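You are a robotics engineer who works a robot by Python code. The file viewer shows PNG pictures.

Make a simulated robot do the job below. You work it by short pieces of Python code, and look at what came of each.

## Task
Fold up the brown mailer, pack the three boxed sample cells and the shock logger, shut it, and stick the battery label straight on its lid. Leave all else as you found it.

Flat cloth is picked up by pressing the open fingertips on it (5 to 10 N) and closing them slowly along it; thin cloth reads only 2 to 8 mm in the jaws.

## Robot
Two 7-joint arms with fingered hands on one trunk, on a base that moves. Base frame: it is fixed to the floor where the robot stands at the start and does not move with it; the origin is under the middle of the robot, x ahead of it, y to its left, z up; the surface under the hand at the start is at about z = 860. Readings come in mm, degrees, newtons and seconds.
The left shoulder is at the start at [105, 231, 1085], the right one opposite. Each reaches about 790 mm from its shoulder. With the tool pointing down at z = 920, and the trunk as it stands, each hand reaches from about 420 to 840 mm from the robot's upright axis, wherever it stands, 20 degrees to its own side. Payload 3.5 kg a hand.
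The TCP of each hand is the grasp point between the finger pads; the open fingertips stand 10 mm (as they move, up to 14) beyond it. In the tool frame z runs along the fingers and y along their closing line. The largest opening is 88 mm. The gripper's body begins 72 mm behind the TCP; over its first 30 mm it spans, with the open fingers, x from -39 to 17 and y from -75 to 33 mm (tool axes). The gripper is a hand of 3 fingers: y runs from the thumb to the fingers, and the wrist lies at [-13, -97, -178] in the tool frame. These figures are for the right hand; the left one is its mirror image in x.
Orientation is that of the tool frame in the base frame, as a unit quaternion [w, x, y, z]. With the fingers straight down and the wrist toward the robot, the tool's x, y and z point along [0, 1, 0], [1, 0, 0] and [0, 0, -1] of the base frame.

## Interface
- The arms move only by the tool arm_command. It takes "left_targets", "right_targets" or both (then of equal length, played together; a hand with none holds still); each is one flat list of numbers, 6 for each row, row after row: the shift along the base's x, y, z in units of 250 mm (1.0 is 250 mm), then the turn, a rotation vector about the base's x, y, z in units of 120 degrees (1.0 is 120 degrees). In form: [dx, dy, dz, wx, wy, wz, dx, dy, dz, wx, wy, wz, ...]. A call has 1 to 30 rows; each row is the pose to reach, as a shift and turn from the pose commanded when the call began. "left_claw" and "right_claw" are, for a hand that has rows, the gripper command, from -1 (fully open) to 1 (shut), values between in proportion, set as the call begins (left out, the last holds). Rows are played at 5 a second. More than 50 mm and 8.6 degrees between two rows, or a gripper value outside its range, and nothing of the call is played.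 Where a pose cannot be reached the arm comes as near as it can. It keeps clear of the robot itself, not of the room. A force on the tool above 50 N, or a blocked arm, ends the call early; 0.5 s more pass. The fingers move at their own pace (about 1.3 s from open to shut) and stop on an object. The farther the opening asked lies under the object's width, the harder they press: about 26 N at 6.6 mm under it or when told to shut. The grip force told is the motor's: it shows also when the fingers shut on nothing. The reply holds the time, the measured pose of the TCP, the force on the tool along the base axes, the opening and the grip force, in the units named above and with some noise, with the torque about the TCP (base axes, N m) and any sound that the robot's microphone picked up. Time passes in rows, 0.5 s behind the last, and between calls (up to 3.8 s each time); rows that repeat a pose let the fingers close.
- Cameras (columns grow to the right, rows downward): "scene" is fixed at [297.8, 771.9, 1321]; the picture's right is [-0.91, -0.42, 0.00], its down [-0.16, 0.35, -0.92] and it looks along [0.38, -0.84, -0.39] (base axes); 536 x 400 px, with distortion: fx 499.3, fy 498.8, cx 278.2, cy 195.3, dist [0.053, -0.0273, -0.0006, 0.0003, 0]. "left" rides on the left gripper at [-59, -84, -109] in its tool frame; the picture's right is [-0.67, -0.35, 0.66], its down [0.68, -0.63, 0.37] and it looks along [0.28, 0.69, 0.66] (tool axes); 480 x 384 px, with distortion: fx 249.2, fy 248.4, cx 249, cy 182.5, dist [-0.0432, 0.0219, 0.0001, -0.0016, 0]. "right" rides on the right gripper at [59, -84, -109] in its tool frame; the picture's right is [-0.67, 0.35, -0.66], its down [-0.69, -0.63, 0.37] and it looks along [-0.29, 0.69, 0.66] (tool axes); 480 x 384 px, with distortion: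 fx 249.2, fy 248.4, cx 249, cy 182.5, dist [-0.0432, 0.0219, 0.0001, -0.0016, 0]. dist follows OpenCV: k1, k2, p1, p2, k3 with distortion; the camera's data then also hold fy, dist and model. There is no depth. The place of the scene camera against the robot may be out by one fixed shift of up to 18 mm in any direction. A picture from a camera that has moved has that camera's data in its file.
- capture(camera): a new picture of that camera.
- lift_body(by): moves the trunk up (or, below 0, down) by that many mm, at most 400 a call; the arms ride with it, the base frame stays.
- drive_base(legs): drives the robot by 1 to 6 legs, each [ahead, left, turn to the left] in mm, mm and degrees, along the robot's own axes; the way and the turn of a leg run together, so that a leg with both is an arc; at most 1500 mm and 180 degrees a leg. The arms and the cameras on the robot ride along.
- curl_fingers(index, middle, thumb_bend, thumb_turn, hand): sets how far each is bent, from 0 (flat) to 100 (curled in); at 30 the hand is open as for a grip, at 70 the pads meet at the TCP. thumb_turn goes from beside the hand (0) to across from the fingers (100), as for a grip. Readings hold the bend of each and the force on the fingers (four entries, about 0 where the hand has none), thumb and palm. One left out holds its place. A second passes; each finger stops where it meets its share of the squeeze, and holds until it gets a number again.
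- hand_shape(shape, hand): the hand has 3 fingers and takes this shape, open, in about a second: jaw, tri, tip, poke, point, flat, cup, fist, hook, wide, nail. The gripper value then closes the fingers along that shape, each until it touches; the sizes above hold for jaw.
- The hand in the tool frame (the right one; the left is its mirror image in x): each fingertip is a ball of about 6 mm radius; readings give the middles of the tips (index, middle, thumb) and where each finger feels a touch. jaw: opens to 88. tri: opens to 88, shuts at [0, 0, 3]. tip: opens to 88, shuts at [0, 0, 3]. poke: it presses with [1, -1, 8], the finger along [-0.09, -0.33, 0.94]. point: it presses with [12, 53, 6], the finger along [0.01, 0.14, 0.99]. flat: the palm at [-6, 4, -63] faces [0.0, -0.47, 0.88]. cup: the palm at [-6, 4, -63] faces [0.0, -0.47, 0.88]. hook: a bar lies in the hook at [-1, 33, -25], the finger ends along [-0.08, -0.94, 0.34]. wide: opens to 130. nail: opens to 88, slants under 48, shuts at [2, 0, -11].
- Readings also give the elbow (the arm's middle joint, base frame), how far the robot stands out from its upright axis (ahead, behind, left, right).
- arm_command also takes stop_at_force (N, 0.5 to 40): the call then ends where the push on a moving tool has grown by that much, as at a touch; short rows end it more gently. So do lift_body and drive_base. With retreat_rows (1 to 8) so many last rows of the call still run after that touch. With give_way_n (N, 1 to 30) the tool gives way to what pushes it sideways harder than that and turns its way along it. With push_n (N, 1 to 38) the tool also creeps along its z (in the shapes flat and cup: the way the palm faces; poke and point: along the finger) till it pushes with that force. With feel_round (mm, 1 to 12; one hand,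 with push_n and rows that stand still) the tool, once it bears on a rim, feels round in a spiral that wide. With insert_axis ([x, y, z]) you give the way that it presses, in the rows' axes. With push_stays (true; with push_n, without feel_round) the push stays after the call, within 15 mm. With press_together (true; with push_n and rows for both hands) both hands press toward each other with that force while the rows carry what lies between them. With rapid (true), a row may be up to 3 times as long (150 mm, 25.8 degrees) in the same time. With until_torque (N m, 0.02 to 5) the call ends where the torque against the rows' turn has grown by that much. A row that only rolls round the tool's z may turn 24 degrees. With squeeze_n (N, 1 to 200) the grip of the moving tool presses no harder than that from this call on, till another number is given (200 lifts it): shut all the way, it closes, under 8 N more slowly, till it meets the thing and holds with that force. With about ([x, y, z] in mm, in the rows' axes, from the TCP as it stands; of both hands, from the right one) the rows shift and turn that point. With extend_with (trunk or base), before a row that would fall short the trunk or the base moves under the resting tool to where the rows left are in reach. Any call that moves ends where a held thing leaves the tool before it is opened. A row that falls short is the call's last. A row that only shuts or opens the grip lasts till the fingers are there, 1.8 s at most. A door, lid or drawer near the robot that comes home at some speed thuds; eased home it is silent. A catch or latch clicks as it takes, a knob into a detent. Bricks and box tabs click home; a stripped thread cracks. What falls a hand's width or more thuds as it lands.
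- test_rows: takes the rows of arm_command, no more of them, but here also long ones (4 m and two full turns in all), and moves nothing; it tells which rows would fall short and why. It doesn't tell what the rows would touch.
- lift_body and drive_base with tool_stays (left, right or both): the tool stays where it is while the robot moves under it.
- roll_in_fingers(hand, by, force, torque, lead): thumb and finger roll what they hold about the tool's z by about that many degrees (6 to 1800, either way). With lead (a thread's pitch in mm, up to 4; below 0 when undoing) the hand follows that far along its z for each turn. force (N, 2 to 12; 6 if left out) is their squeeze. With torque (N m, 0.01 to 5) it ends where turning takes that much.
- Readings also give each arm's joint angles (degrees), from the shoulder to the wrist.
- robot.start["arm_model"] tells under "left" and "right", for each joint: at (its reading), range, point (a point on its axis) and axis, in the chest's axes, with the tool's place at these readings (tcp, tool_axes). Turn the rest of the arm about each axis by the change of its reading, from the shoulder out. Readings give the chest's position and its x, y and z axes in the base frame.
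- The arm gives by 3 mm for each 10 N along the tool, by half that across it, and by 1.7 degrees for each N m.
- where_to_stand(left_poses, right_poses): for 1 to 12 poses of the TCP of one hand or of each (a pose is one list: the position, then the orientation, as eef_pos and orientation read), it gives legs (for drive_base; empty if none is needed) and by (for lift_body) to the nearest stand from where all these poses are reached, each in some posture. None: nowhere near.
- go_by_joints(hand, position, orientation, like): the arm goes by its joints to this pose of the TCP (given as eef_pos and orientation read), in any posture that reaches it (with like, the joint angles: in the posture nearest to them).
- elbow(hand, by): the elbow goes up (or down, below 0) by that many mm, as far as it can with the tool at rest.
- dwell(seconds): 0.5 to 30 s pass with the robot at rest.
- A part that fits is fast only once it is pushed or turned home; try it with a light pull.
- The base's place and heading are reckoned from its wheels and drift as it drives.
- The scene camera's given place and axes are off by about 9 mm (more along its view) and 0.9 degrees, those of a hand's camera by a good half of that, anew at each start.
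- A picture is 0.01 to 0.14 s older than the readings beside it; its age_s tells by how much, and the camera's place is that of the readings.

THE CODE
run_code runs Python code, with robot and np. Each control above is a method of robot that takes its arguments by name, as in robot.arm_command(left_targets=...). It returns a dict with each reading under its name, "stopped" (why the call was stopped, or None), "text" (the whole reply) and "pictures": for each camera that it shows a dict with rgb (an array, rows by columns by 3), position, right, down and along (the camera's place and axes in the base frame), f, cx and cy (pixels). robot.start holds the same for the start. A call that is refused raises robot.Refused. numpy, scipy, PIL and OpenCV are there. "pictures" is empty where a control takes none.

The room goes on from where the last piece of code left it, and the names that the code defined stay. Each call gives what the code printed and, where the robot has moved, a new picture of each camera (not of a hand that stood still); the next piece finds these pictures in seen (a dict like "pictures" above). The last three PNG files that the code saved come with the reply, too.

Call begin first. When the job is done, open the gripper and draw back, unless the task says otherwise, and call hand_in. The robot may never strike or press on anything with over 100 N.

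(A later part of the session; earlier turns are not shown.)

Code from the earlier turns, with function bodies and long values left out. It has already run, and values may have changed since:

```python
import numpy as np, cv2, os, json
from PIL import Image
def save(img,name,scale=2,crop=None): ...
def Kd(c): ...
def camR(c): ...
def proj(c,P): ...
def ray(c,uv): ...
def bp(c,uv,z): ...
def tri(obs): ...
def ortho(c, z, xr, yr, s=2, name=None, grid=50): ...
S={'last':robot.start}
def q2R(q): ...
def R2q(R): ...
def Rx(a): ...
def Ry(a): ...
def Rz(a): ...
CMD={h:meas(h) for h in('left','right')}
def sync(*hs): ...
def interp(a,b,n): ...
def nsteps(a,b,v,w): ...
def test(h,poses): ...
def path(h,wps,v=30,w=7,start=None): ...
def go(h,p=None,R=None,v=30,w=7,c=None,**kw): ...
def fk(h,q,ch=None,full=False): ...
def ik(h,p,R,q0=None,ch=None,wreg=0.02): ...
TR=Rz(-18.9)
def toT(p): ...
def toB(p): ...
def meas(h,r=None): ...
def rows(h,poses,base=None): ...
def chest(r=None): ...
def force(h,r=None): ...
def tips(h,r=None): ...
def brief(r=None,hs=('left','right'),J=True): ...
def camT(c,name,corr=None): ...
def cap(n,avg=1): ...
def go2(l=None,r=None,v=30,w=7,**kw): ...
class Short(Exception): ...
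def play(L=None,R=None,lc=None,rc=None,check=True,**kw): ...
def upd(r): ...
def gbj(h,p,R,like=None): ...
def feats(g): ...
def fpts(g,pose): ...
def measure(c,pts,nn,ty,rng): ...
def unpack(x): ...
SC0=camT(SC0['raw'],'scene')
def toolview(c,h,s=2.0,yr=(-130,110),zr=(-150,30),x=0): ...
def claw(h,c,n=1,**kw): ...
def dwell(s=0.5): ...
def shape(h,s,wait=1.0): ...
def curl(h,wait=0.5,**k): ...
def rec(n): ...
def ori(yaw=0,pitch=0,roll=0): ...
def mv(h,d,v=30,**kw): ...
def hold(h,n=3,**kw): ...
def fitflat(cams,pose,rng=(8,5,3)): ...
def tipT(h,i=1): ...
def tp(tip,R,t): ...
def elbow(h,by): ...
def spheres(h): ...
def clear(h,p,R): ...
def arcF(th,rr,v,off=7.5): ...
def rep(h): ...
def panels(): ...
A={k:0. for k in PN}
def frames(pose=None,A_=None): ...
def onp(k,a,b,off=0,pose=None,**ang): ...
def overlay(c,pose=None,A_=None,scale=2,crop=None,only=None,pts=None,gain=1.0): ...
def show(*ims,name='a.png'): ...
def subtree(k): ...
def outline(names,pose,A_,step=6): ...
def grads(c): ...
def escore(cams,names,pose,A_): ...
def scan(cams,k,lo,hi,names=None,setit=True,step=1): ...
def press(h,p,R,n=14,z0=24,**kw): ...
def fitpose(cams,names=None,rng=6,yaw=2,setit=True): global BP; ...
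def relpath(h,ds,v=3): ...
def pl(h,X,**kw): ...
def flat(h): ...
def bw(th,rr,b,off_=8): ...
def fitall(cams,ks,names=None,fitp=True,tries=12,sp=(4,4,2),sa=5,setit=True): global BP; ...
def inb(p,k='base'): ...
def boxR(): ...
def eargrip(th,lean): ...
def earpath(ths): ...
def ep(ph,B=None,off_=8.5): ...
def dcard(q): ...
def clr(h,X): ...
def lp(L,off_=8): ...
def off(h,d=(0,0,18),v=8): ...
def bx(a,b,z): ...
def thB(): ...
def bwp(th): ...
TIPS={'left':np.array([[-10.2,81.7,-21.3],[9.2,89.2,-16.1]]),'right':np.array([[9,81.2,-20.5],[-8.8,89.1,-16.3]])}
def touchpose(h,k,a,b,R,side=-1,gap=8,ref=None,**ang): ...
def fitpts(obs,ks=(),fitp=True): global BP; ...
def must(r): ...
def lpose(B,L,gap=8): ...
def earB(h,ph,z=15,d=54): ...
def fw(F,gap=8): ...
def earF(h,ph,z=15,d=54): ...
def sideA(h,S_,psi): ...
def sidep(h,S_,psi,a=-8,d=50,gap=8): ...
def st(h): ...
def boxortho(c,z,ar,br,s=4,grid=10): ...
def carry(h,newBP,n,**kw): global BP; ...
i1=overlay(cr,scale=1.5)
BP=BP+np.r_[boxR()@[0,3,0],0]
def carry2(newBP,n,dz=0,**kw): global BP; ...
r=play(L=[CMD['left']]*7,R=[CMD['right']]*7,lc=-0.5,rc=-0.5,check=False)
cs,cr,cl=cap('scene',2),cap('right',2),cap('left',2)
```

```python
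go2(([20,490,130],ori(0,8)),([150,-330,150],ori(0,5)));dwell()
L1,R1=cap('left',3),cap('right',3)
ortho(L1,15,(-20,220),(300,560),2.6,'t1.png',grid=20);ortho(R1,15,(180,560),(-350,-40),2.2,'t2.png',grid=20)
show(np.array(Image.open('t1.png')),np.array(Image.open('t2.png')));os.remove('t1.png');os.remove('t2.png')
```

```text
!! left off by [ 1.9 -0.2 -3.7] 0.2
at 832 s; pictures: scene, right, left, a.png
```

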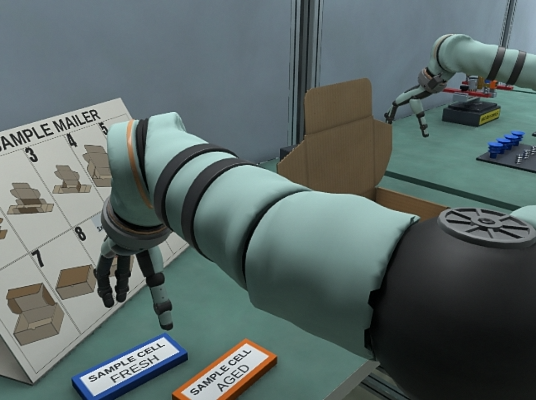

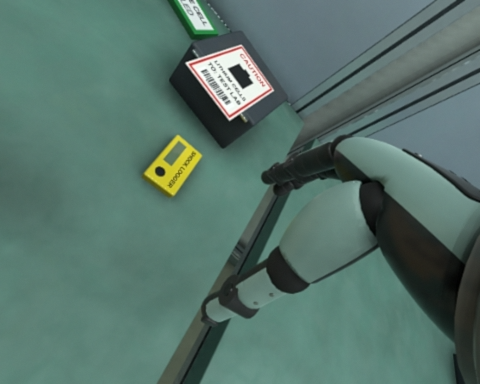

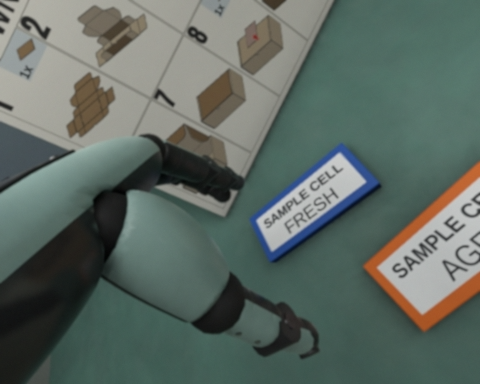

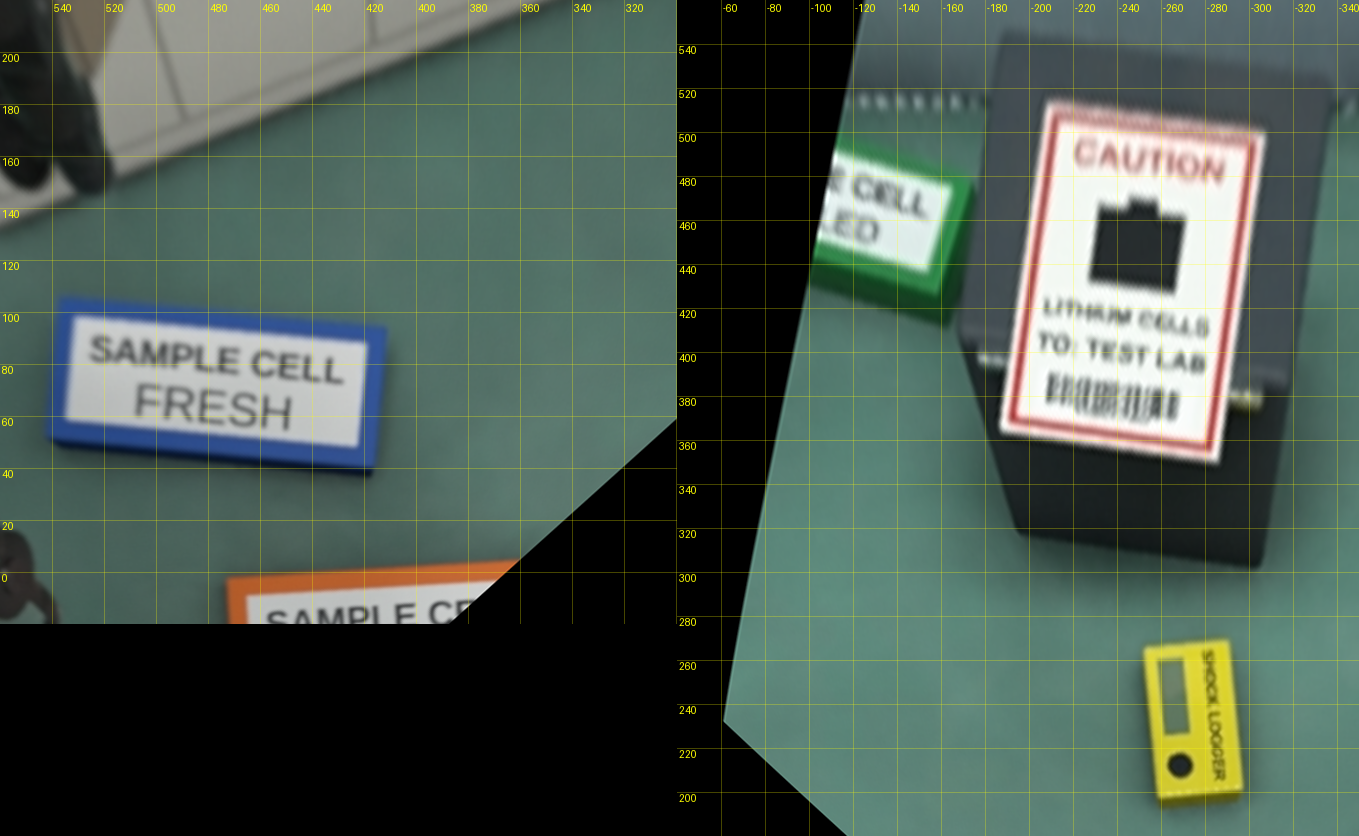

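```python
for nm,a,b in[('blue',(343,144),(166,333)),('blue',(380,184),(187.3,352)),('blue',(251,217),(72,378)),('orange',(364,266),(173,394))]:
    print(nm,tri([(L1,a),(SC0,b)]))
for nm,a,b in[('log',(177,135),(342,180.5)),('log',(202,156),(350,177.3)),('log',(173,196),(374,183.5)),('log',(144,174),(367,187))]:
    print(nm,tri([(R1,a),(SC0,b)]))
ortho(SC0,14,(-80,130),(310,560),2.4,'t1.png',grid=20);ortho(SC0,14,(400,540),(-200,0),2.4,'t2.png',grid=20)
show(np.array(Image.open('t1.png')),np.array(Image.open('t2.png')));os.remove('t1.png');os.remove('t2.png')
```

```text
blue (array([ 92.96026092, 411.39344304,  12.57455008]), [array([-0.3, -0. ]), array([0.2, 0.1])])
blue (array([ 39.29596748, 417.00396719,  13.99040741]), [array([-0.5, -0. ]), array([0.3, 0. ])])
blue (array([109.70717545, 537.19736809,   8.81070676]), [array([-0.3, -0.1]), array([0.3, 0.2])])
orange (array([ -2.70043838, 472.49103984,  10.97820711]), [array([0.5, 0.1]), array([-0.3, -0. ])])
log (array([ 265.19647309, -252.47342002,   13.94589779]), [array([ 0.1, -0.1]), array([0., 0.])])
log (array([ 269.06487013, -291.96307134,   12.12502729]), [array([-0.5,  0.8]), array([-0.4, -0.3])])
log (array([ 201.37180683, -297.95994202,   11.26716801]), [array([-0.4,  0.9]), array([-0.4, -0.2])])
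log (array([ 197.23992701, -259.74426856,   13.47750535]), [array([-0.3,  0.7]), array([-0.3, -0.2])])
at 832 s; pictures: a.png
```

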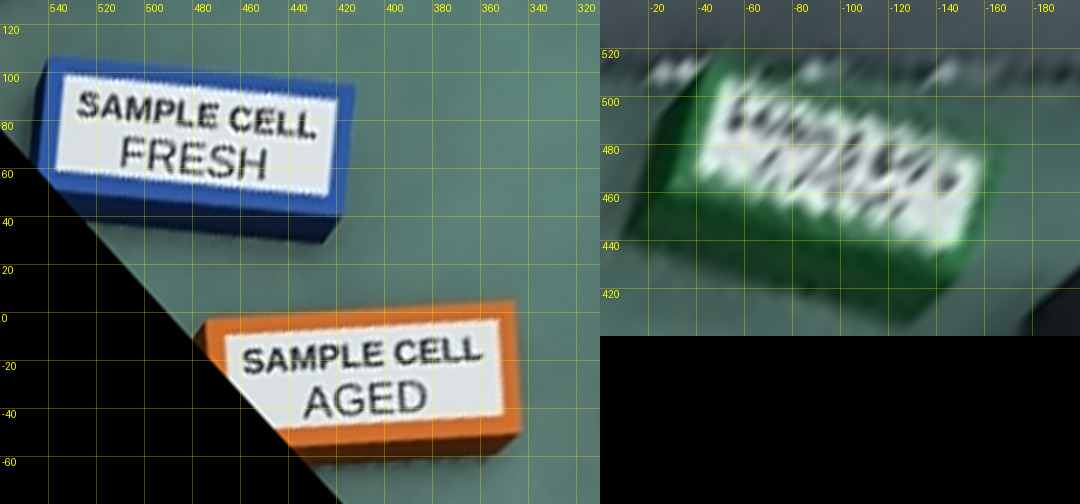

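```python
def pick(h,c,yaw,w,z=12.5,sq=15,pitch=0,zup=125):
    R=ori(yaw,pitch);op=1-2*min(88,w+24)/88
    go(h,[c[0],c[1],60],R,c=op);dwell();sync(h)
    go(h,[c[0],c[1],28],R,v=12)
    r=go(h,[c[0],c[1],z],R,v=4,stop_at_force=3)
    if r['stopped']:brief(r,(h,));raise Short('pick')
    r=claw(h,1,10,squeeze_n=sq);brief(r,(h,),J=False);print(tips(h).round(1).tolist())
    mv(h,[0,0,16],v=5);r=dwell(1);print('load',r[h+'_mean force'],r[h+'_torque'],r[h+'_opening'])
    mv(h,[0,0,zup-16-z],v=15)
sync();pick('left',(73,477),-5.4,55)
```

```text
!! left off by [ 0.4 -1.9  5. ] 0.6
t 841.4 stopped: None
  left [ 70.3 478.7  11.3] F [-0.2 -0.5  0. ] open 50.9 ff [8.3, 5.7, 0.0, 0.0, 13.6, 0.0] 
[[101.2, 471.5, 8.0], [103.6, 485.3, 7.9], [40.1, 482.2, 7.8]]
load [-0.28, 0.07, -1.38] [0.04, -0.03, 0.01] 50.9
at 846 s; pictures: scene, left
```

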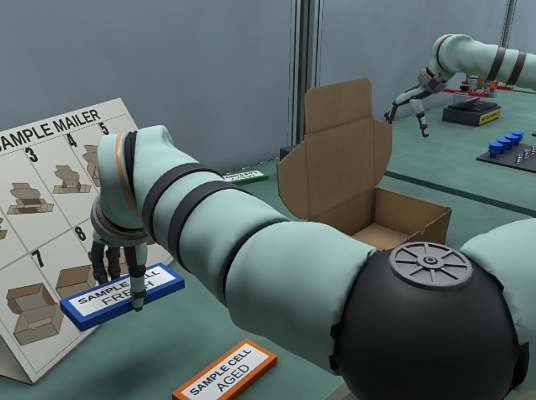

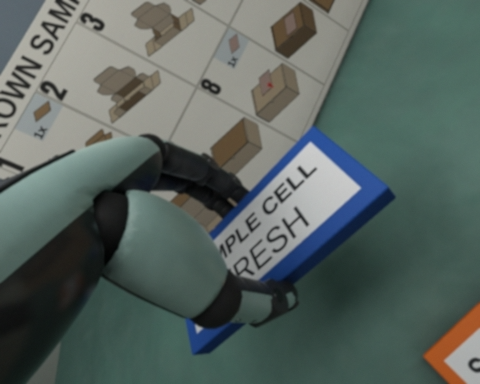

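```python
def intool(h,c,uvs,zt):
    p,R=meas(h);o=R.T@(c['position']-p);v=ray(c,uvs)@R;t=(zt-o[2])/v[:,2];return o+v*t[:,None]
cl=cap('left',2);print(intool('left',cl,[(315,127),(390,187),(193,345)],-1.5).round(1))
X=path('left',[([0,330,135],ori(-45,0)),(bx(2,160,130),boxR()@ori(-88,0)),(bx(6,-14,120),boxR()@ori(-90,0))],v=20,w=5);pl('left',X);dwell();st('left')
cl=cap('left',2);print(intool('left',cl,[(315,127),(390,187),(193,345)],-1.5).round(1))
print(fitall([cl,cap('scene')],[],sp=(1,1,.5)))
show(overlay(cl,scale=1.6))
```

```text
[[-64.2  27.8  -1.5]
 [-65.  -25.1  -1.5]
 [ 61.1 -21.9  -1.5]]
left [[1.1, -44.3, 113.2], [13.9, -45.0, 112.7], [5.8, 17.6, 113.0]] F [ 0.2 -0.  -1.4] [8.0, 5.7, 0.0, 0.1, 13.7, 0.1] [46.0, 46.0, 48.0, 100.0] []
[[-64.7  24.   -1.5]
 [-65.5 -27.8  -1.5]
 [ 58.3 -24.6  -1.5]]
(array([14.3, -3.2,  2.5,  0.4]), {}, np.float64(0.38))
at 855 s; pictures: scene, left, a.png
```

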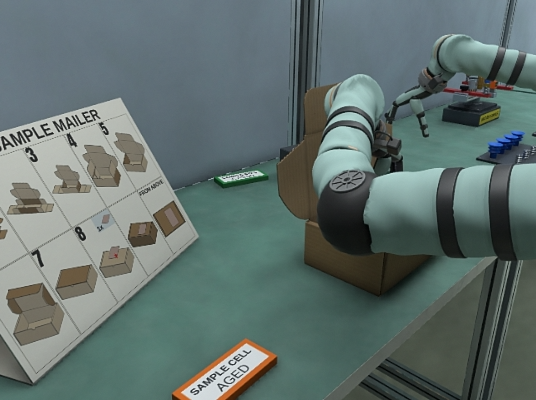

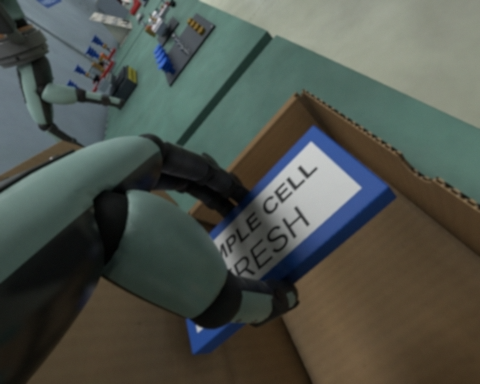

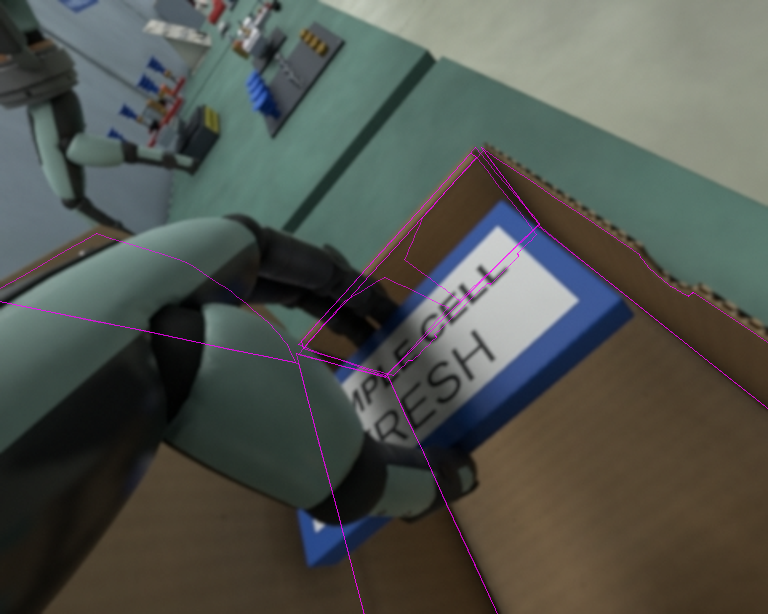

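```python
def place(h,a,b,z,R,w,zup=125):
    go(h,bx(a,b,zup-5),R,v=15);dwell();sync(h)
    must(go(h,bx(a,b,z+14),R,v=8,stop_at_force=3))
    r=go(h,bx(a,b,z-5),R,v=2,stop_at_force=2.5);st(h)
    r=claw(h,1-2*(w+8)/88,7);brief(r,());st(h)
    off(h,(0,0,20),v=5);mv(h,[0,0,zup-z-20],v=20)
place('left',8,-14,14.3,boxR()@ori(-90,0),55)
pl('left',path('left',[(bx(0,170,130),ori(-85,0)),([-26,380,110],ori(-10,0))],v=25,w=6))
pick('left',(-26,409),3.4,55)
cl=cap('left',2);save(cl['rgb'],'a.png',1.5)
```

```text
STOPPED stopped in row 10 (left hand): the force on the tool changed by as much as was asked; the commanded pose now lies on the row's line, as far along as the tool got
left [[3.5, -43.8, 10.6], [16.3, -44.5, 10.1], [7.8, 18.8, 11.1]] F [-0.1 -0.1 -0.5] [8.5, 5.5, 0.0, 0.0, 13.6, 0.0] [46.0, 46.0, 49.0, 100.0] []
t 867.0 stopped: None
left [[3.3, -50.6, 8.5], [17.8, -50.0, 8.3], [8.1, 26.9, 10.6]] F [ 0.6 -0.3 -0.1] [0.0, 0.0, 0.0, 0.0, 0.1, 0.0] [41.0, 41.0, 40.0, 99.0] []
t 881.8 stopped: None
  left [-25.5 409.8  11.8] F [-1.3  0.3  0.4] open 55.2 ff [2.6, 9.0, 0.1, 0.0, 11.6, 0.0] 
[[8.8, 406.7, 6.3], [7.7, 422.1, 8.5], [-55.0, 408.2, 10.3]]
load [-0.12, -0.13, -1.35] [-0.02, 0.04, 0.01] 55.0
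at 886 s; pictures: scene, left, a.png
```

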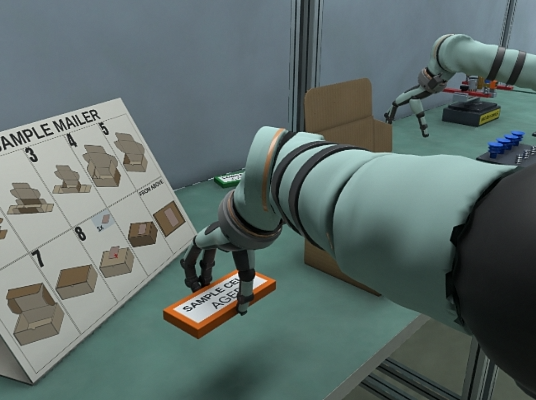

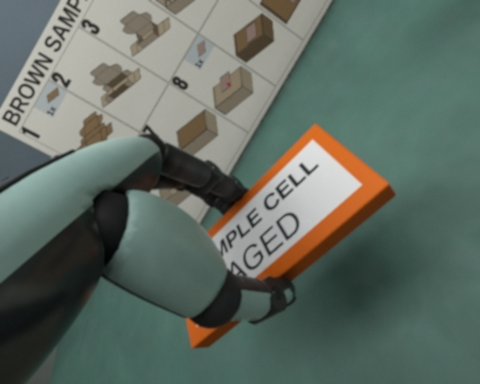

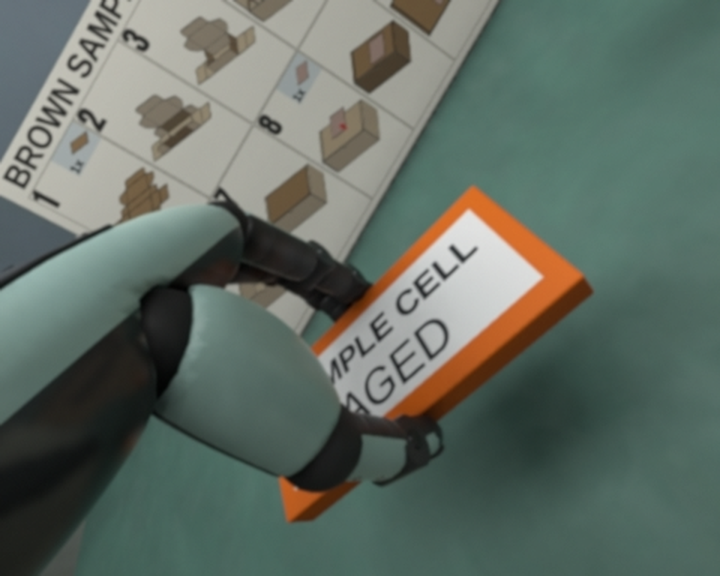

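```python
pl('left',path('left',[([0,300,135],ori(-50,0)),(bx(4,160,130),boxR()@ori(-88,0))],v=20,w=5))
place('left',8,62,14.8,boxR()@ori(-90,0),53)
pl('left',path('left',[(bx(-10,190,150),ori(-75,0))],v=20,w=6),lc=-1)
cl=cap('left',2);show(overlay(cl,scale=1.6,only=['base']))
```

```text
STOPPED stopped in row 10 (left hand): the force on the tool changed by as much as was asked; the commanded pose now lies on the row's line, as far along as the tool got
left [[2.1, 29.3, 9.7], [15.9, 29.4, 11.2], [6.7, 92.5, 11.8]] F [-0.8  0.5 -0.9] [2.7, 9.2, 0.0, 0.0, 12.0, 0.1] [42.0, 45.0, 50.0, 100.0] []
t 904.5 stopped: None
left [[2.7, 31.2, 10.3], [16.1, 26.2, 11.4], [7.0, 100.6, 12.8]] F [-0.1 -1.4 -0.2] [0.5, 1.0, 0.1, 0.0, 1.5, 0.1] [46.0, 43.0, 42.0, 99.0] []
at 909 s; pictures: scene, left, a.png
```

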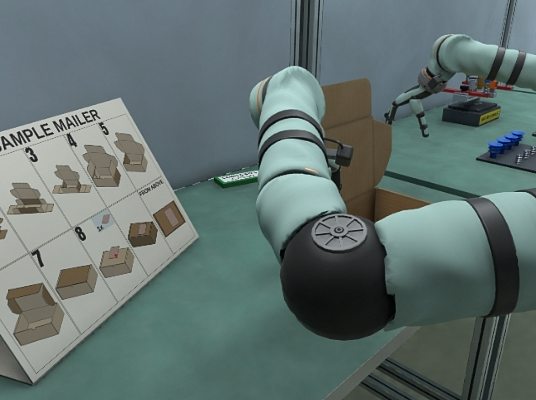

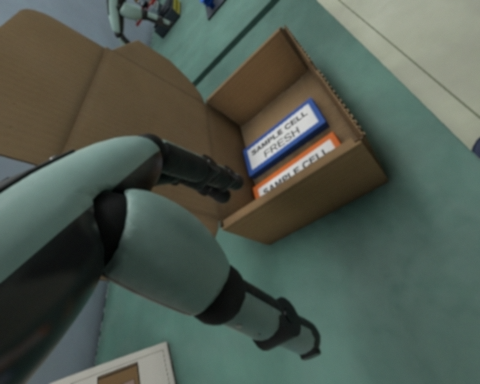

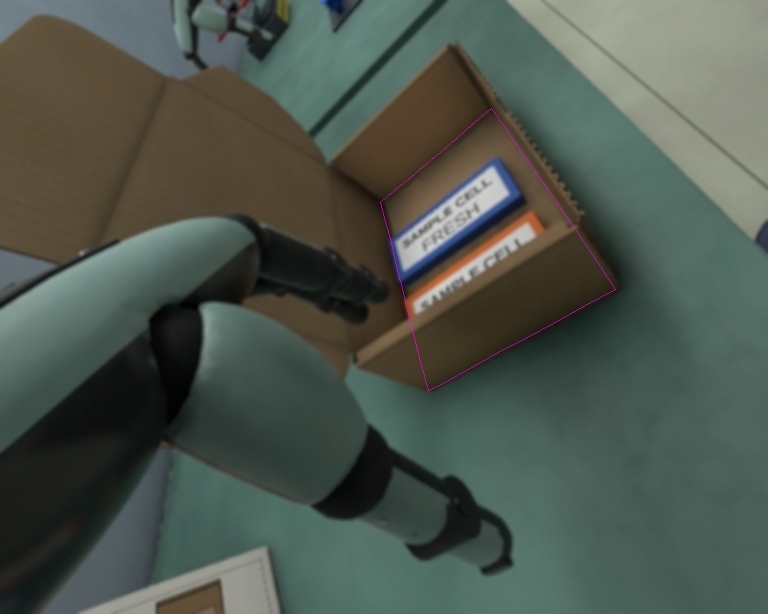

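```python
go('left',bx(6,-66,125),boxR()@ori(-90,0),c=0.85);dwell();sync('left')
must(go('left',bx(6,-66,16),v=10,stop_at_force=3));st('left')
must(go('left',bx(6,-38,16),v=3,stop_at_force=4));st('left')
mv('left',boxR()@[0,-8,0],v=4);mv('left',[0,0,110],v=20)
pl('left',path('left',[(bx(-20,150,150),ori(-70,0))],v=25,w=6),lc=-1)
cl=cap('left',2);show(boxortho(cl,16,(-85,85),(-120,120),3,20))
go('left',[-40,290,170],ori(-50,0))
go('right',[190,-290,130],ori(80,0))
pick('right',(233,-275.5),95.5,39,sq=12)
```

```text
left [[0.1, -74.4, 12.8], [13.9, -74.5, 13.3], [5.1, -54.9, 13.0]] F [ 0.  -0.9 -0.8] [0.0, 0.1, 0.1, 0.0, 0.0, 0.0] [68.0, 67.0, 68.0, 100.0] []
left [[1.4, -46.5, 12.3], [15.2, -46.6, 12.8], [6.4, -27.1, 12.0]] F [ 0.1 -0.9  0.5] [0.1, 0.1, 0.1, 0.0, 0.8, 0.0] [68.0, 67.0, 67.0, 100.0] []
right hand would fall short: row 10, 11, 12 (row 10: the arm is stretched; short by 7.0 mm and 7.0 degrees; the last pose is in reach with the trunk moved by -150.0 mm; with extend_with the robot looks for a place from which the rows are in reach)
right fingertips at the last pose, as now bent (base frame): [[549.0, -336.0, 987.0], [562.0, -342.0, 987.0], [506.0, -425.0, 989.0]]
Traceback (most recent call last):
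  File "code109", line 9, in <module>
    go('right',[190,-290,130],ori(80,0))
    ~~^^^^^^^^^^^^^^^^^^^^^^^^^^^^^^^^^^
  File "code4", line 35, in go
    return play(L=X,lc=c,**kw) if h=='left' else play(R=X,rc=c,**kw)
                                                 ~~~~^^^^^^^^^^^^^^^
  File "code11", line 14, in play
    print(t);raise Short('test')
             ^^^^^^^^^^^^^^^^^^^
Short: test
at 929 s; pictures: scene, left, a.png
```

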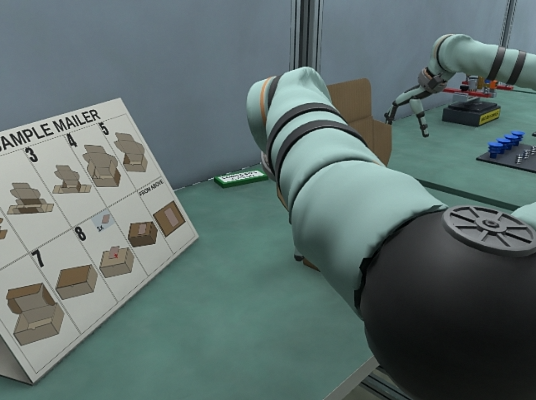

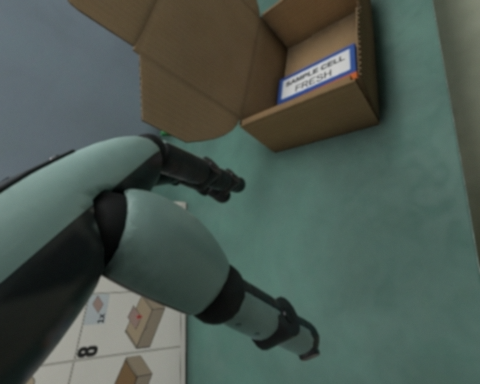

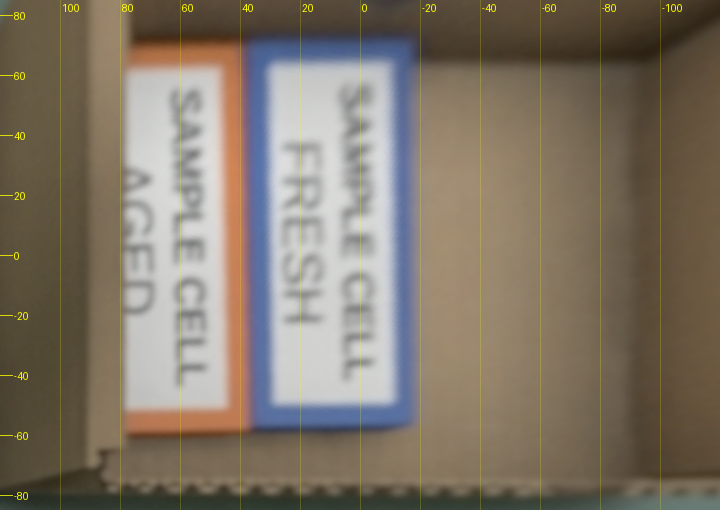

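```python
def pose7(p,R): return [float(x) for x in toB(p)]+R2q(TR@R)
g_=[pose7([473,-102,12],ori(-16.5,0)),pose7([473,-102,110],ori(-16.5,0))]
l_=[pose7([233,-275,12],ori(95,0)),pose7([233,-275,110],ori(95,0))]
for ps in(g_,l_,g_+l_):print(robot.where_to_stand(right_poses=ps)['text'])
r=dwell();print(r['robot x, y, heading'],toT(np.r_[r['robot x, y, heading'][:2],860]),r['stands out'],r['trunk travel left (down, up)'])
go('right',[-20,-330,160],ori(0,0))
X=path('right',[([-190,-330,30],ori(15,5))]);print(test('right',X)['text'])
```

```text
legs: [[225.0, -75.0, 0.0], [0.0, 0.0, 30.0]]
by: -100.0
legs: [[225.0, 0.0, 0.0]]
by: -100.0
legs: [[225.0, -75.0, 0.0], [0.0, 0.0, 30.0]]
by: -100.0
[-17.0, 119.6, -19.4] [-490.40824281    6.07580286    0.        ] [713.0, 259.0, 592.0, 505.0] [-244.0, 211.0]
every row is in reach
right fingertips at the last pose, as now bent (base frame): [[206.0, -294.0, 883.0], [206.0, -308.0, 883.0], [108.0, -293.0, 894.0]]
at 934 s; pictures: scene, right
```

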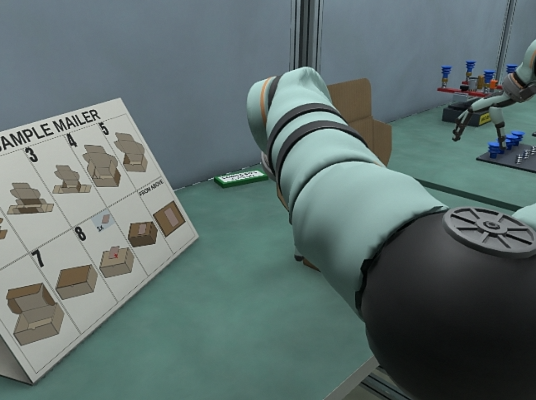

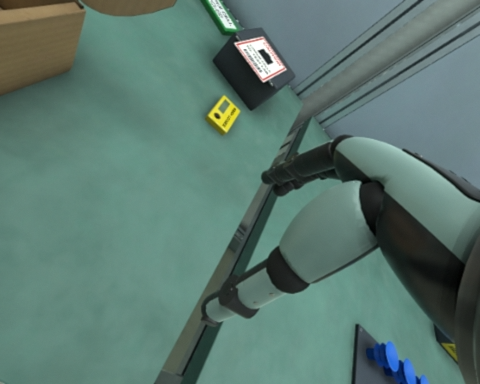

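```python
X=path('right',[([-60,-330,120],ori(60,0)),([-130,-260,110],ori(110,10))]);t=test('right',X)['text'];print(t)
if 'every row' in t:
    pl('right',X);c1=cap('right',2)
    go('right',[-130,-330,40],ori(115,-15));c2=cap('right',2)
    show(overlay(c1,scale=1.6,only=[],pts=[[-137,v,0] for v in range(-300,400,50)]),overlay(c2,scale=1.6,only=[],pts=[[-137,v,0] for v in range(-300,400,50)]+[[u,6,z] for u in range(-490,-130,50) for z in(0,-200,-400,-600)]))
```

```text
every row is in reach
right fingertips at the last pose, as now bent (base frame): [[231.0, -202.0, 959.0], [245.0, -200.0, 959.0], [238.0, -299.0, 978.0]]
at 941 s; pictures: scene, right, a.png
```

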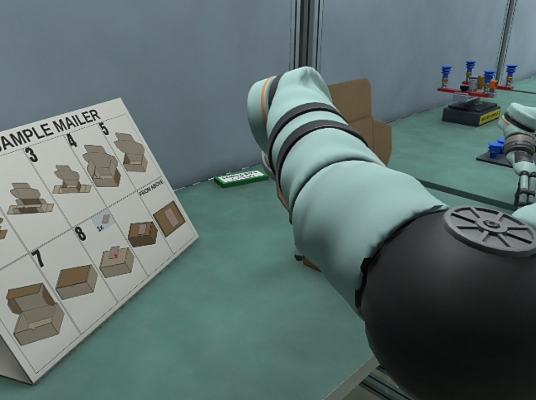

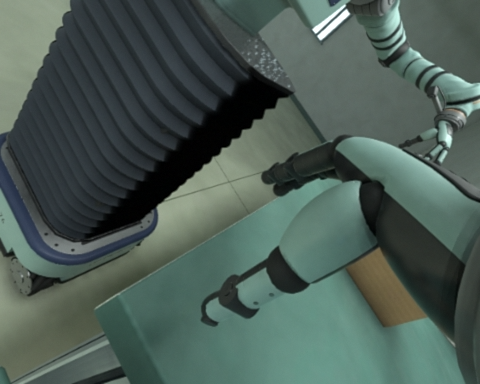

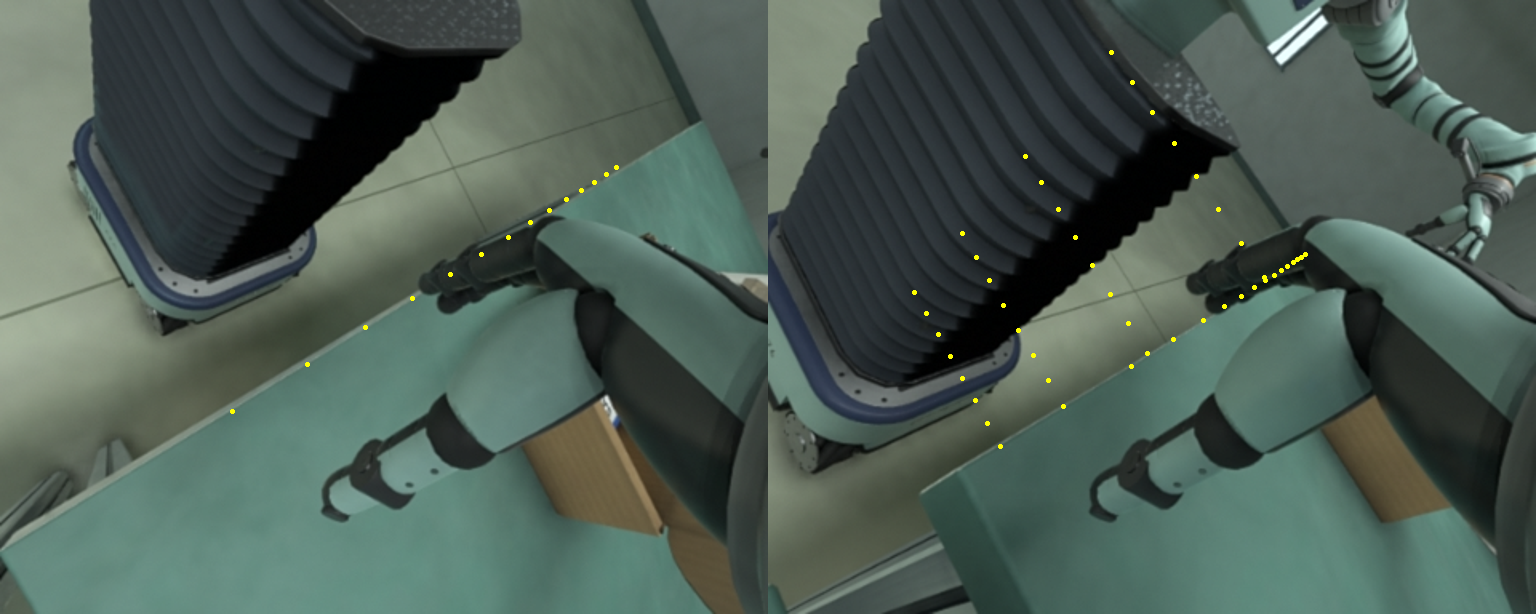

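```python
print(tri([(c1,(380/1.6,50/1.6)),(c2,((1172-768)/1.6,105/1.6))]),tri([(c1,(508/1.6,50/1.6)),(c2,((1238-768)/1.6,148/1.6))]))
go('right',[-40,-320,150],ori(40,0))
def chs(axis_u,axis_v,z,yaw=0):
    d=np.interp(z,[60,150,208,243,293,396],[75,48,34,23,3,-26]);pt=np.interp(z,[60,208,396],[24,14.1,2.5])
    return np.array([axis_u,axis_v,z])+Rz(yaw)@[d,0,0],Rz(yaw)@Ry(pt)
for au,av,z,yw in[(-350,-100,200,0),(-350,-100,120,0),(-350,-100,70,0),(-370,-80,120,20),(-370,-80,200,20)]:
    ch=chs(au,av,z,yw);print(au,av,z,yw)
    for p,R in[([473,-102,12],ori(-16.5,0)),([473,-102,12],ori(-16.5,-8)),([233,-275,12],ori(95,0)),([233,-275,12],ori(5,0)),tp([505,-125,8],ori(10,-5),TIPS['right'][1])]:
        q,e=ik('right',np.array(p,float),R,[80,30,-40,50,90,-70,30],ch);print('   ',np.round(p),round(e,1),np.round(q),np.round(fk('right',q,ch,True)[2][3]))
```

```text
(array([-314.14742499, -106.32665065,   49.1290392 ]), [array([-2.9, -4. ]), array([2. , 3.2])]) (array([-305.77692173,   83.17071594,   48.57665883]), [array([0.1, 0.2]), array([-0.1, -0.2])])
-350 -100 200 0
    [ 473 -102   12] 66.1 [103.   5. -59.  11.  60. -59.  69.] [  28. -225.  191.]
    [ 473 -102   12] 53.8 [102.   4. -57.  11.  49. -56.  73.] [  26. -219.  185.]
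    [ 233 -275   12] 0.0 [  72.   45.  -29.   71.  131. -113.  -25.] [  -3. -474.  112.]
    [ 233 -275   12] 0.0 [ 69.  56. -43. 107.  79. -97.  83.] [ -30. -521.  128.]
    [ 417. -132.  -16.] 0.6 [100.   9. -55.  12.  73. -53.  32.] [  35. -248.  179.]
-350 -100 120 0
    [ 473 -102   12] 50.6 [116.   8. -60.  11.  69. -70.  69.] [  48. -220.  150.]
    [ 473 -102   12] 36.9 [115.   7. -56.  11.  57. -67.  71.] [  46. -213.  145.]
    [ 233 -275   12] 0.0 [  83.   53.  -30.   77.  142. -117.  -13.] [  21. -491.   73.]
    [ 233 -275   12] 0.0 [  87.   66.  -47.  111.   94. -103.   89.] [  -6. -533.  114.]
    [ 417. -132.  -16.] 0.0 [103.  23. -49.  43.  69. -76.  51.] [  69. -314.  105.]
-350 -100 70 0
    [ 473 -102   12] 44.5 [125.  10. -63.  11.  76. -76.  69.] [  60. -217.  125.]
    [ 473 -102   12] 30.1 [124.   8. -57.  11.  63. -74.  71.] [  58. -211.  120.]
    [ 233 -275   12] 0.0 [  92.   57.  -31.   79.  149. -121.   -7.] [  36. -496.   51.]
    [ 233 -275   12] 0.0 [ 100.   71.  -49.  112.  103. -106.   91.] [   5. -535.  102.]
    [ 417. -132.  -16.] 0.0 [109.  27. -47.  49.  73. -86.  56.] [  86. -325.   72.]
-370 -80 120 20
    [ 473 -102   12] 0.0 [107.  37. -51.  25.  70. -89.  73.] [ 116. -200.  146.]
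    [ 473 -102   12] 0.0 [ 99.  42. -47.  45.  61. -93.  84.] [ 122. -239.  116.]
    [ 233 -275   12] 0.0 [  47.   78.    1.   88.  151. -118.  -14.] [  18. -484.   71.]
    [ 233 -275   12] 0.0 [  31.   86.   10.  121.   99. -105.   84.] [ -19. -516.   91.]
    [ 417. -132.  -16.] 0.0 [ 81.  58. -36.  75.  74. -88.  63.] [ 105. -349.   74.]
-370 -80 200 20
    [ 473 -102   12] 10.7 [ 98.  28. -50.  11.  62. -71.  65.] [  88. -176.  197.]
    [ 473 -102   12] 0.0 [ 94.  32. -56.  25.  58. -73.  77.] [  95. -204.  181.]
    [ 233 -275   12] 0.0 [  40.   69.   -4.   85.  139. -112.  -24.] [  -1. -477.  110.]
    [ 233 -275   12] 0.0 [ 43.  97. -32. 119.  81. -72.  84.] [ -37. -520.  230.]
    [ 417. -132.  -16.] 0.0 [ 72.  51. -40.  66.  65. -74.  58.] [  82. -337.  123.]
at 946 s; pictures: scene, right
```

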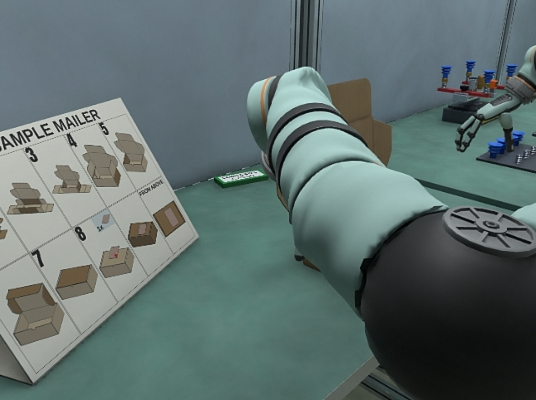

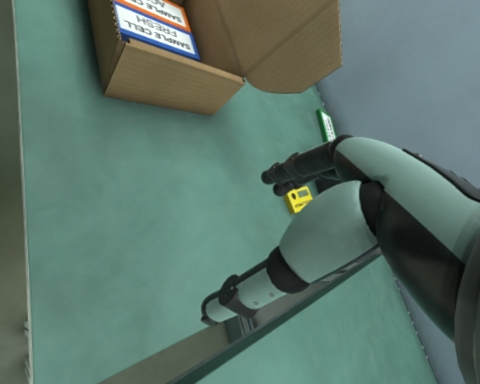

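```python
def grab2(z=55):
    go2((bx(0,115,125),boxR()@ori(-90,0)),(bx(0,-115,125),boxR()@ori(90,0)),lc=-0.2,rc=-0.2);dwell();sync()
    must(go2((bx(0,115,z),boxR()@ori(-90,0)),(bx(0,-115,z),boxR()@ori(90,0)),v=10,stop_at_force=4))
    play(L=[CMD['left']]*10,R=[CMD['right']]*10,lc=1,rc=1,squeeze_n=10,check=False);st('left');st('right')
def drop2():
    play(L=[CMD['left']]*7,R=[CMD['right']]*7,lc=-0.2,rc=-0.2,check=False)
    off('left',(0,0,75),15);off('right',(0,0,75),15)
grab2();must(carry2([15,112,2.5,0],20,stop_at_force=8));st('left');st('right');drop2()
go2(([-90,400,190],ori(-45,0)),([-30,-130,190],ori(50,0)),lc=-1,rc=-1)
cs,cr,cl=cap('scene',2),cap('right',2),cap('left',2)
print(fitall([cs,cr,cl],['F','B','Lid'],sp=(2,2,1),sa=2))
```

```text
left [[-5.3, 108.7, 50.3], [9.1, 107.3, 51.9], [0.9, 125.8, 52.1]] F [-1.3 -2.4  0.8] [9.1, 3.0, 0.0, 0.0, 9.4, 0.0] [67.0, 69.0, 67.0, 100.0] []
right [[-4.2, -105.0, 48.2], [10.5, -104.3, 49.3], [1.0, -122.7, 50.1]] F [-0.5  2.8  0.9] [6.9, 3.8, 0.1, 0.0, 8.1, 0.1] [67.0, 67.0, 67.0, 100.0] []
left [[-2.4, 109.3, 49.8], [10.3, 107.9, 50.8], [2.1, 126.4, 51.0]] F [ 0.3 -3.4  0.1] [8.8, 3.6, 0.0, 0.0, 9.4, 0.0] [67.0, 68.0, 67.0, 100.0] []
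right [[-5.9, -105.1, 48.5], [8.8, -104.4, 49.6], [-0.8, -122.7, 50.6]] F [-0.1  2.3  0.7] [7.2, 3.4, 0.1, 0.0, 7.9, 0.0] [68.0, 68.0, 67.0, 100.0] []
(array([ 13.7, 113.8,   2.5,  -0.6]), {'F': 84.9, 'B': 85.9, 'Lid': -3.1}, np.float64(1.2))
at 973 s; pictures: scene, right, left
```

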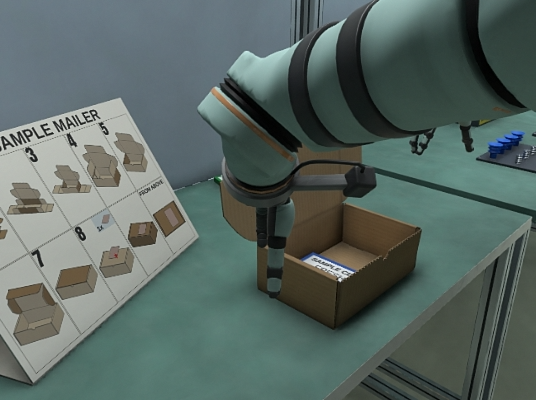

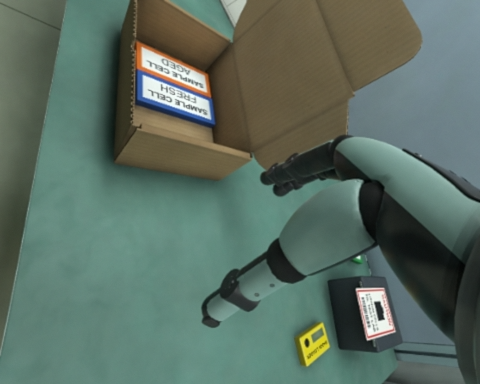

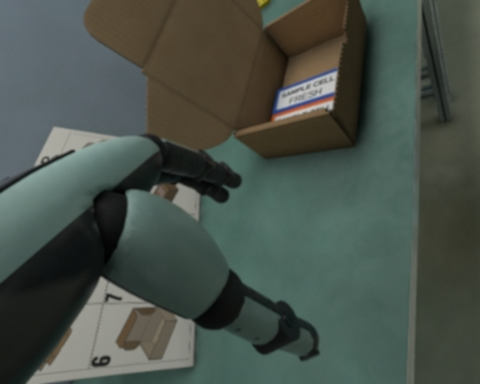

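```python
go2(([-100,330,200],ori(-30,0)),([-60,-380,220],ori(0,0)))
elbow('left',-80)
r=upd(robot.drive_base(legs=[[0,-50,0],[0,0,25],[95,-44,0]],stop_at_force=10));sync();brief(r);print(toT(np.r_[r['robot x, y, heading'][:2],860]),r['robot x, y, heading'])
if not r['stopped']:
    r=upd(robot.lift_body(by=-140,tool_stays='both'));sync();brief(r);print(chest()[0])
```

```text
elbow left [-429.  525.  420.] [ 80. 116. -71. 132. 118. -51.  20.]
t 987.2 stopped: None
  left [-176.9  415.2  202.3] F [ 0.5  0.4 -0.7] open 79.2 ff [0.0, 0.1, 0.0, 0.0, 0.0, 0.0] J [80, 116, -71, 132, 118, -51, 20]
  right [ 167.7 -208.1  219.5] F [-0.5 -0.9 -0.2] open 85.0 ff [0.0, 0.0, 0.0, 0.0, 0.0, 0.1] J [50, 114, -39, 123, 106, -60, 54]
[-388.15602766  -42.2060208     0.        ] [64.1, 40.8, 6.3]
t 990.0 stopped: None
  left [-176.4  414.6  202.7] F [-0.4 -0.3 -0.3] open 79.2 ff [0.0, 0.0, 0.1, 0.1, 0.0, 0.0] J [98, 128, -45, 124, 154, -85, 27]
  right [ 169.  -207.3  219.2] F [ 1.  -0.7 -0.4] open 85.0 ff [0.0, 0.0, 0.1, 0.0, 0.0, 0.0] J [68, 135, -26, 115, 144, -78, 43]
[-327.8172905   -14.99413372  154.3       ]
at 990 s; pictures: scene, right, left
```

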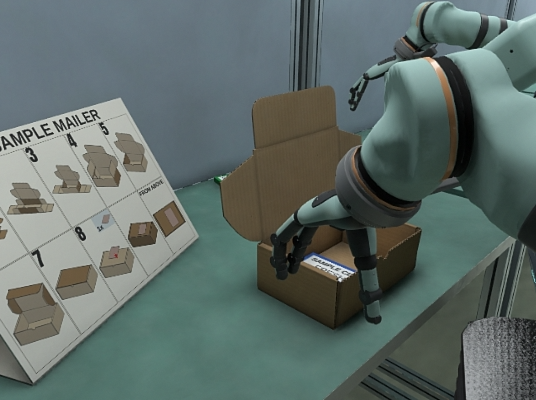

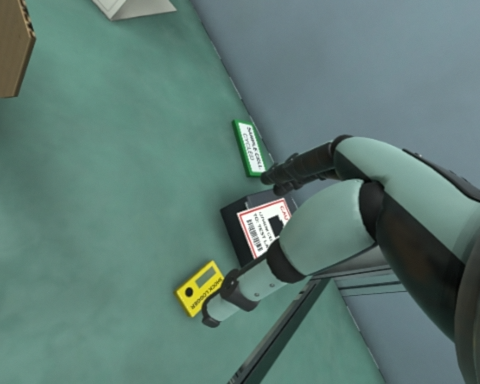

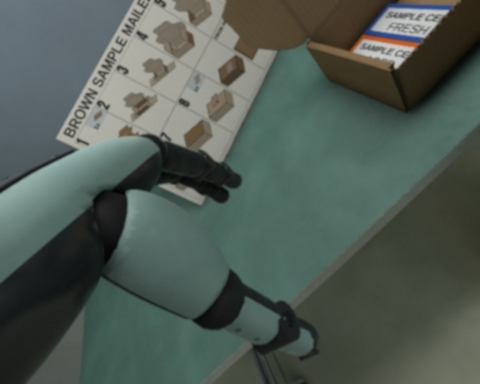

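```python
X=path('right',[([300,-170,150],ori(-5,0)),([400,-170,95],ori(-16.5,0))],v=25);pl('right',X);dwell();sync('right');brief();print(toT(S['last']['right_elbow']))
R2=cap('right',3)
ortho(R2,13,(400,560),(-230,0),3.5,'a.png',grid=20)
print(test('right',path('right',[([473,-102,60],ori(-16.5,0)),([473,-102,12],None)]))['text'])
```

```text
t 995.5 stopped: None
  left [-176.1  415.   202.5] F [ 0.6  0.2 -0.4] open 79.2 ff [0.1, 0.0, 0.0, 0.0, 0.0, 0.1] J [98, 128, -45, 124, 154, -85, 27]
  right [ 399.8 -171.4   94. ] F [ 0.6  0.3 -0.3] open 85.0 ff [0.0, 0.0, 0.1, 0.0, 0.0, 0.0] J [-35, 146, 40, 67, 121, -67, 78]
[  46.42459944 -288.41188701  303.5       ]
right hand would fall short: row 2, 3, 4, 5, 6 (row 2: joint 2 at its end (1 is at the shoulder); short by 23.0 mm and 0.0 degrees; another posture of the arm reaches the last pose; with extend_with the robot looks for a place from which the rows are in reach)
right fingertips at the last pose, as now bent (base frame): [[902.0, -318.0, 870.0], [896.0, -331.0, 869.0], [819.0, -264.0, 872.0]]
at 996 s; pictures: scene, right, a.png
```

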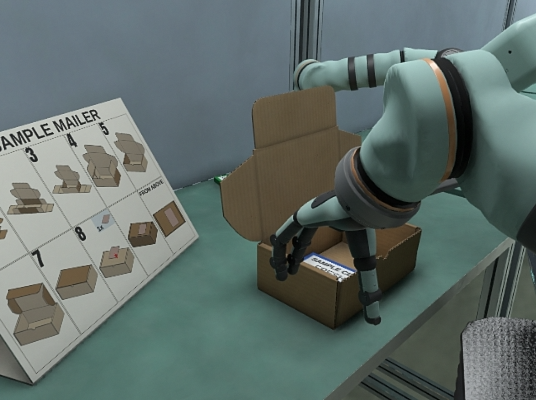

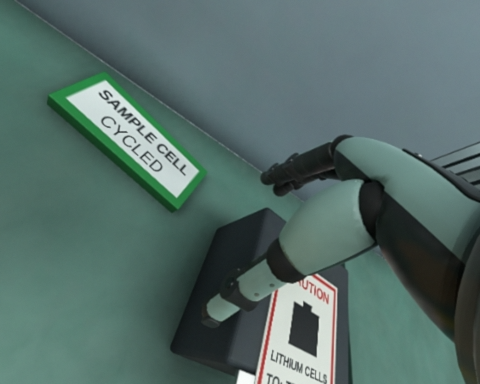

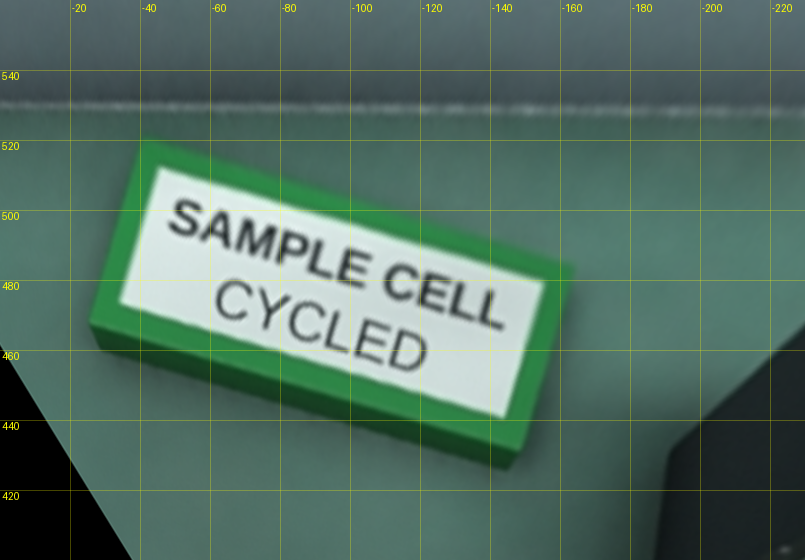

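```python
go('right',[380,-150,130],None)
elbow('right',-170);sync('right')
print(test('right',path('right',[([476,-94.5,60],ori(-16.7,0)),([476,-94.5,12],None)]))['text'])
```

```text
elbow right [  65. -317.  254.] [-62. 139.  96.  69. 103. -99.  91.]
right hand would fall short: row 2, 3, 4, 5, 6, 7 (row 2: joint 2 at its end (1 is at the shoulder); short by 15.0 mm and 0.0 degrees; another posture of the arm reaches the last pose; with extend_with the robot looks for a place from which the rows are in reach)
right fingertips at the last pose, as now bent (base frame): [[906.0, -312.0, 869.0], [900.0, -324.0, 868.0], [823.0, -258.0, 871.0]]
at 1000 s; pictures: scene, right
```

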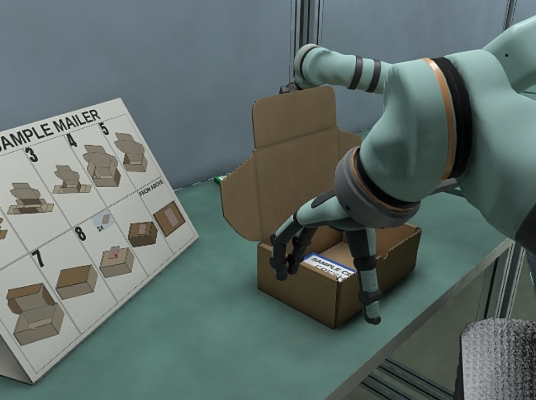

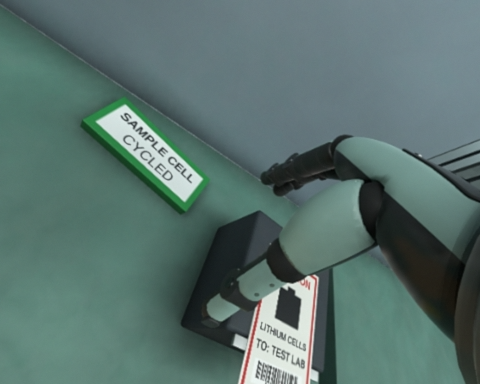

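```python
pl('right',path('right',[([300,-200,200],None),([150,-330,230],ori(0,0))],v=25));brief(None,('right',))
def jcheck(h,q1):
    q0=np.array(S['last'][h+'_joint angles'])
    for t in np.linspace(0,1,6):
        p,R,pts=fk(h,q0+(q1-q0)*t,full=True);print('  ',p.round(),pts[3].round())
q,e=ik('right',*CMD['right'],[90,90,-50,120,110,-90,80]);print(q.round(),e);jcheck('right',q)
```

```text
t 1005.6 stopped: None
  right [ 148.1 -328.5  230. ] F [1.5 0.1 0. ] open 85.0 ff [0.0, 0.0, 0.1, 0.0, 0.0, 0.1] J [-37, 92, 103, 110, 139, -133, 89]
[ 103.  138.  -52.  114.  137. -104.   67.] 0.006830888843893193
   [ 146. -326.  233.] [ -91. -493.  212.]
   [ 165. -245.  213.] [ -40. -464.  222.]
   [ 169. -201.  218.] [ -26. -439.  260.]
   [ 169. -210.  235.] [ -52. -434.  297.]
   [ 164. -264.  249.] [-104. -451.  305.]
   [ 150. -330.  230.] [-156. -480.  266.]
at 1006 s; pictures: scene, right
```

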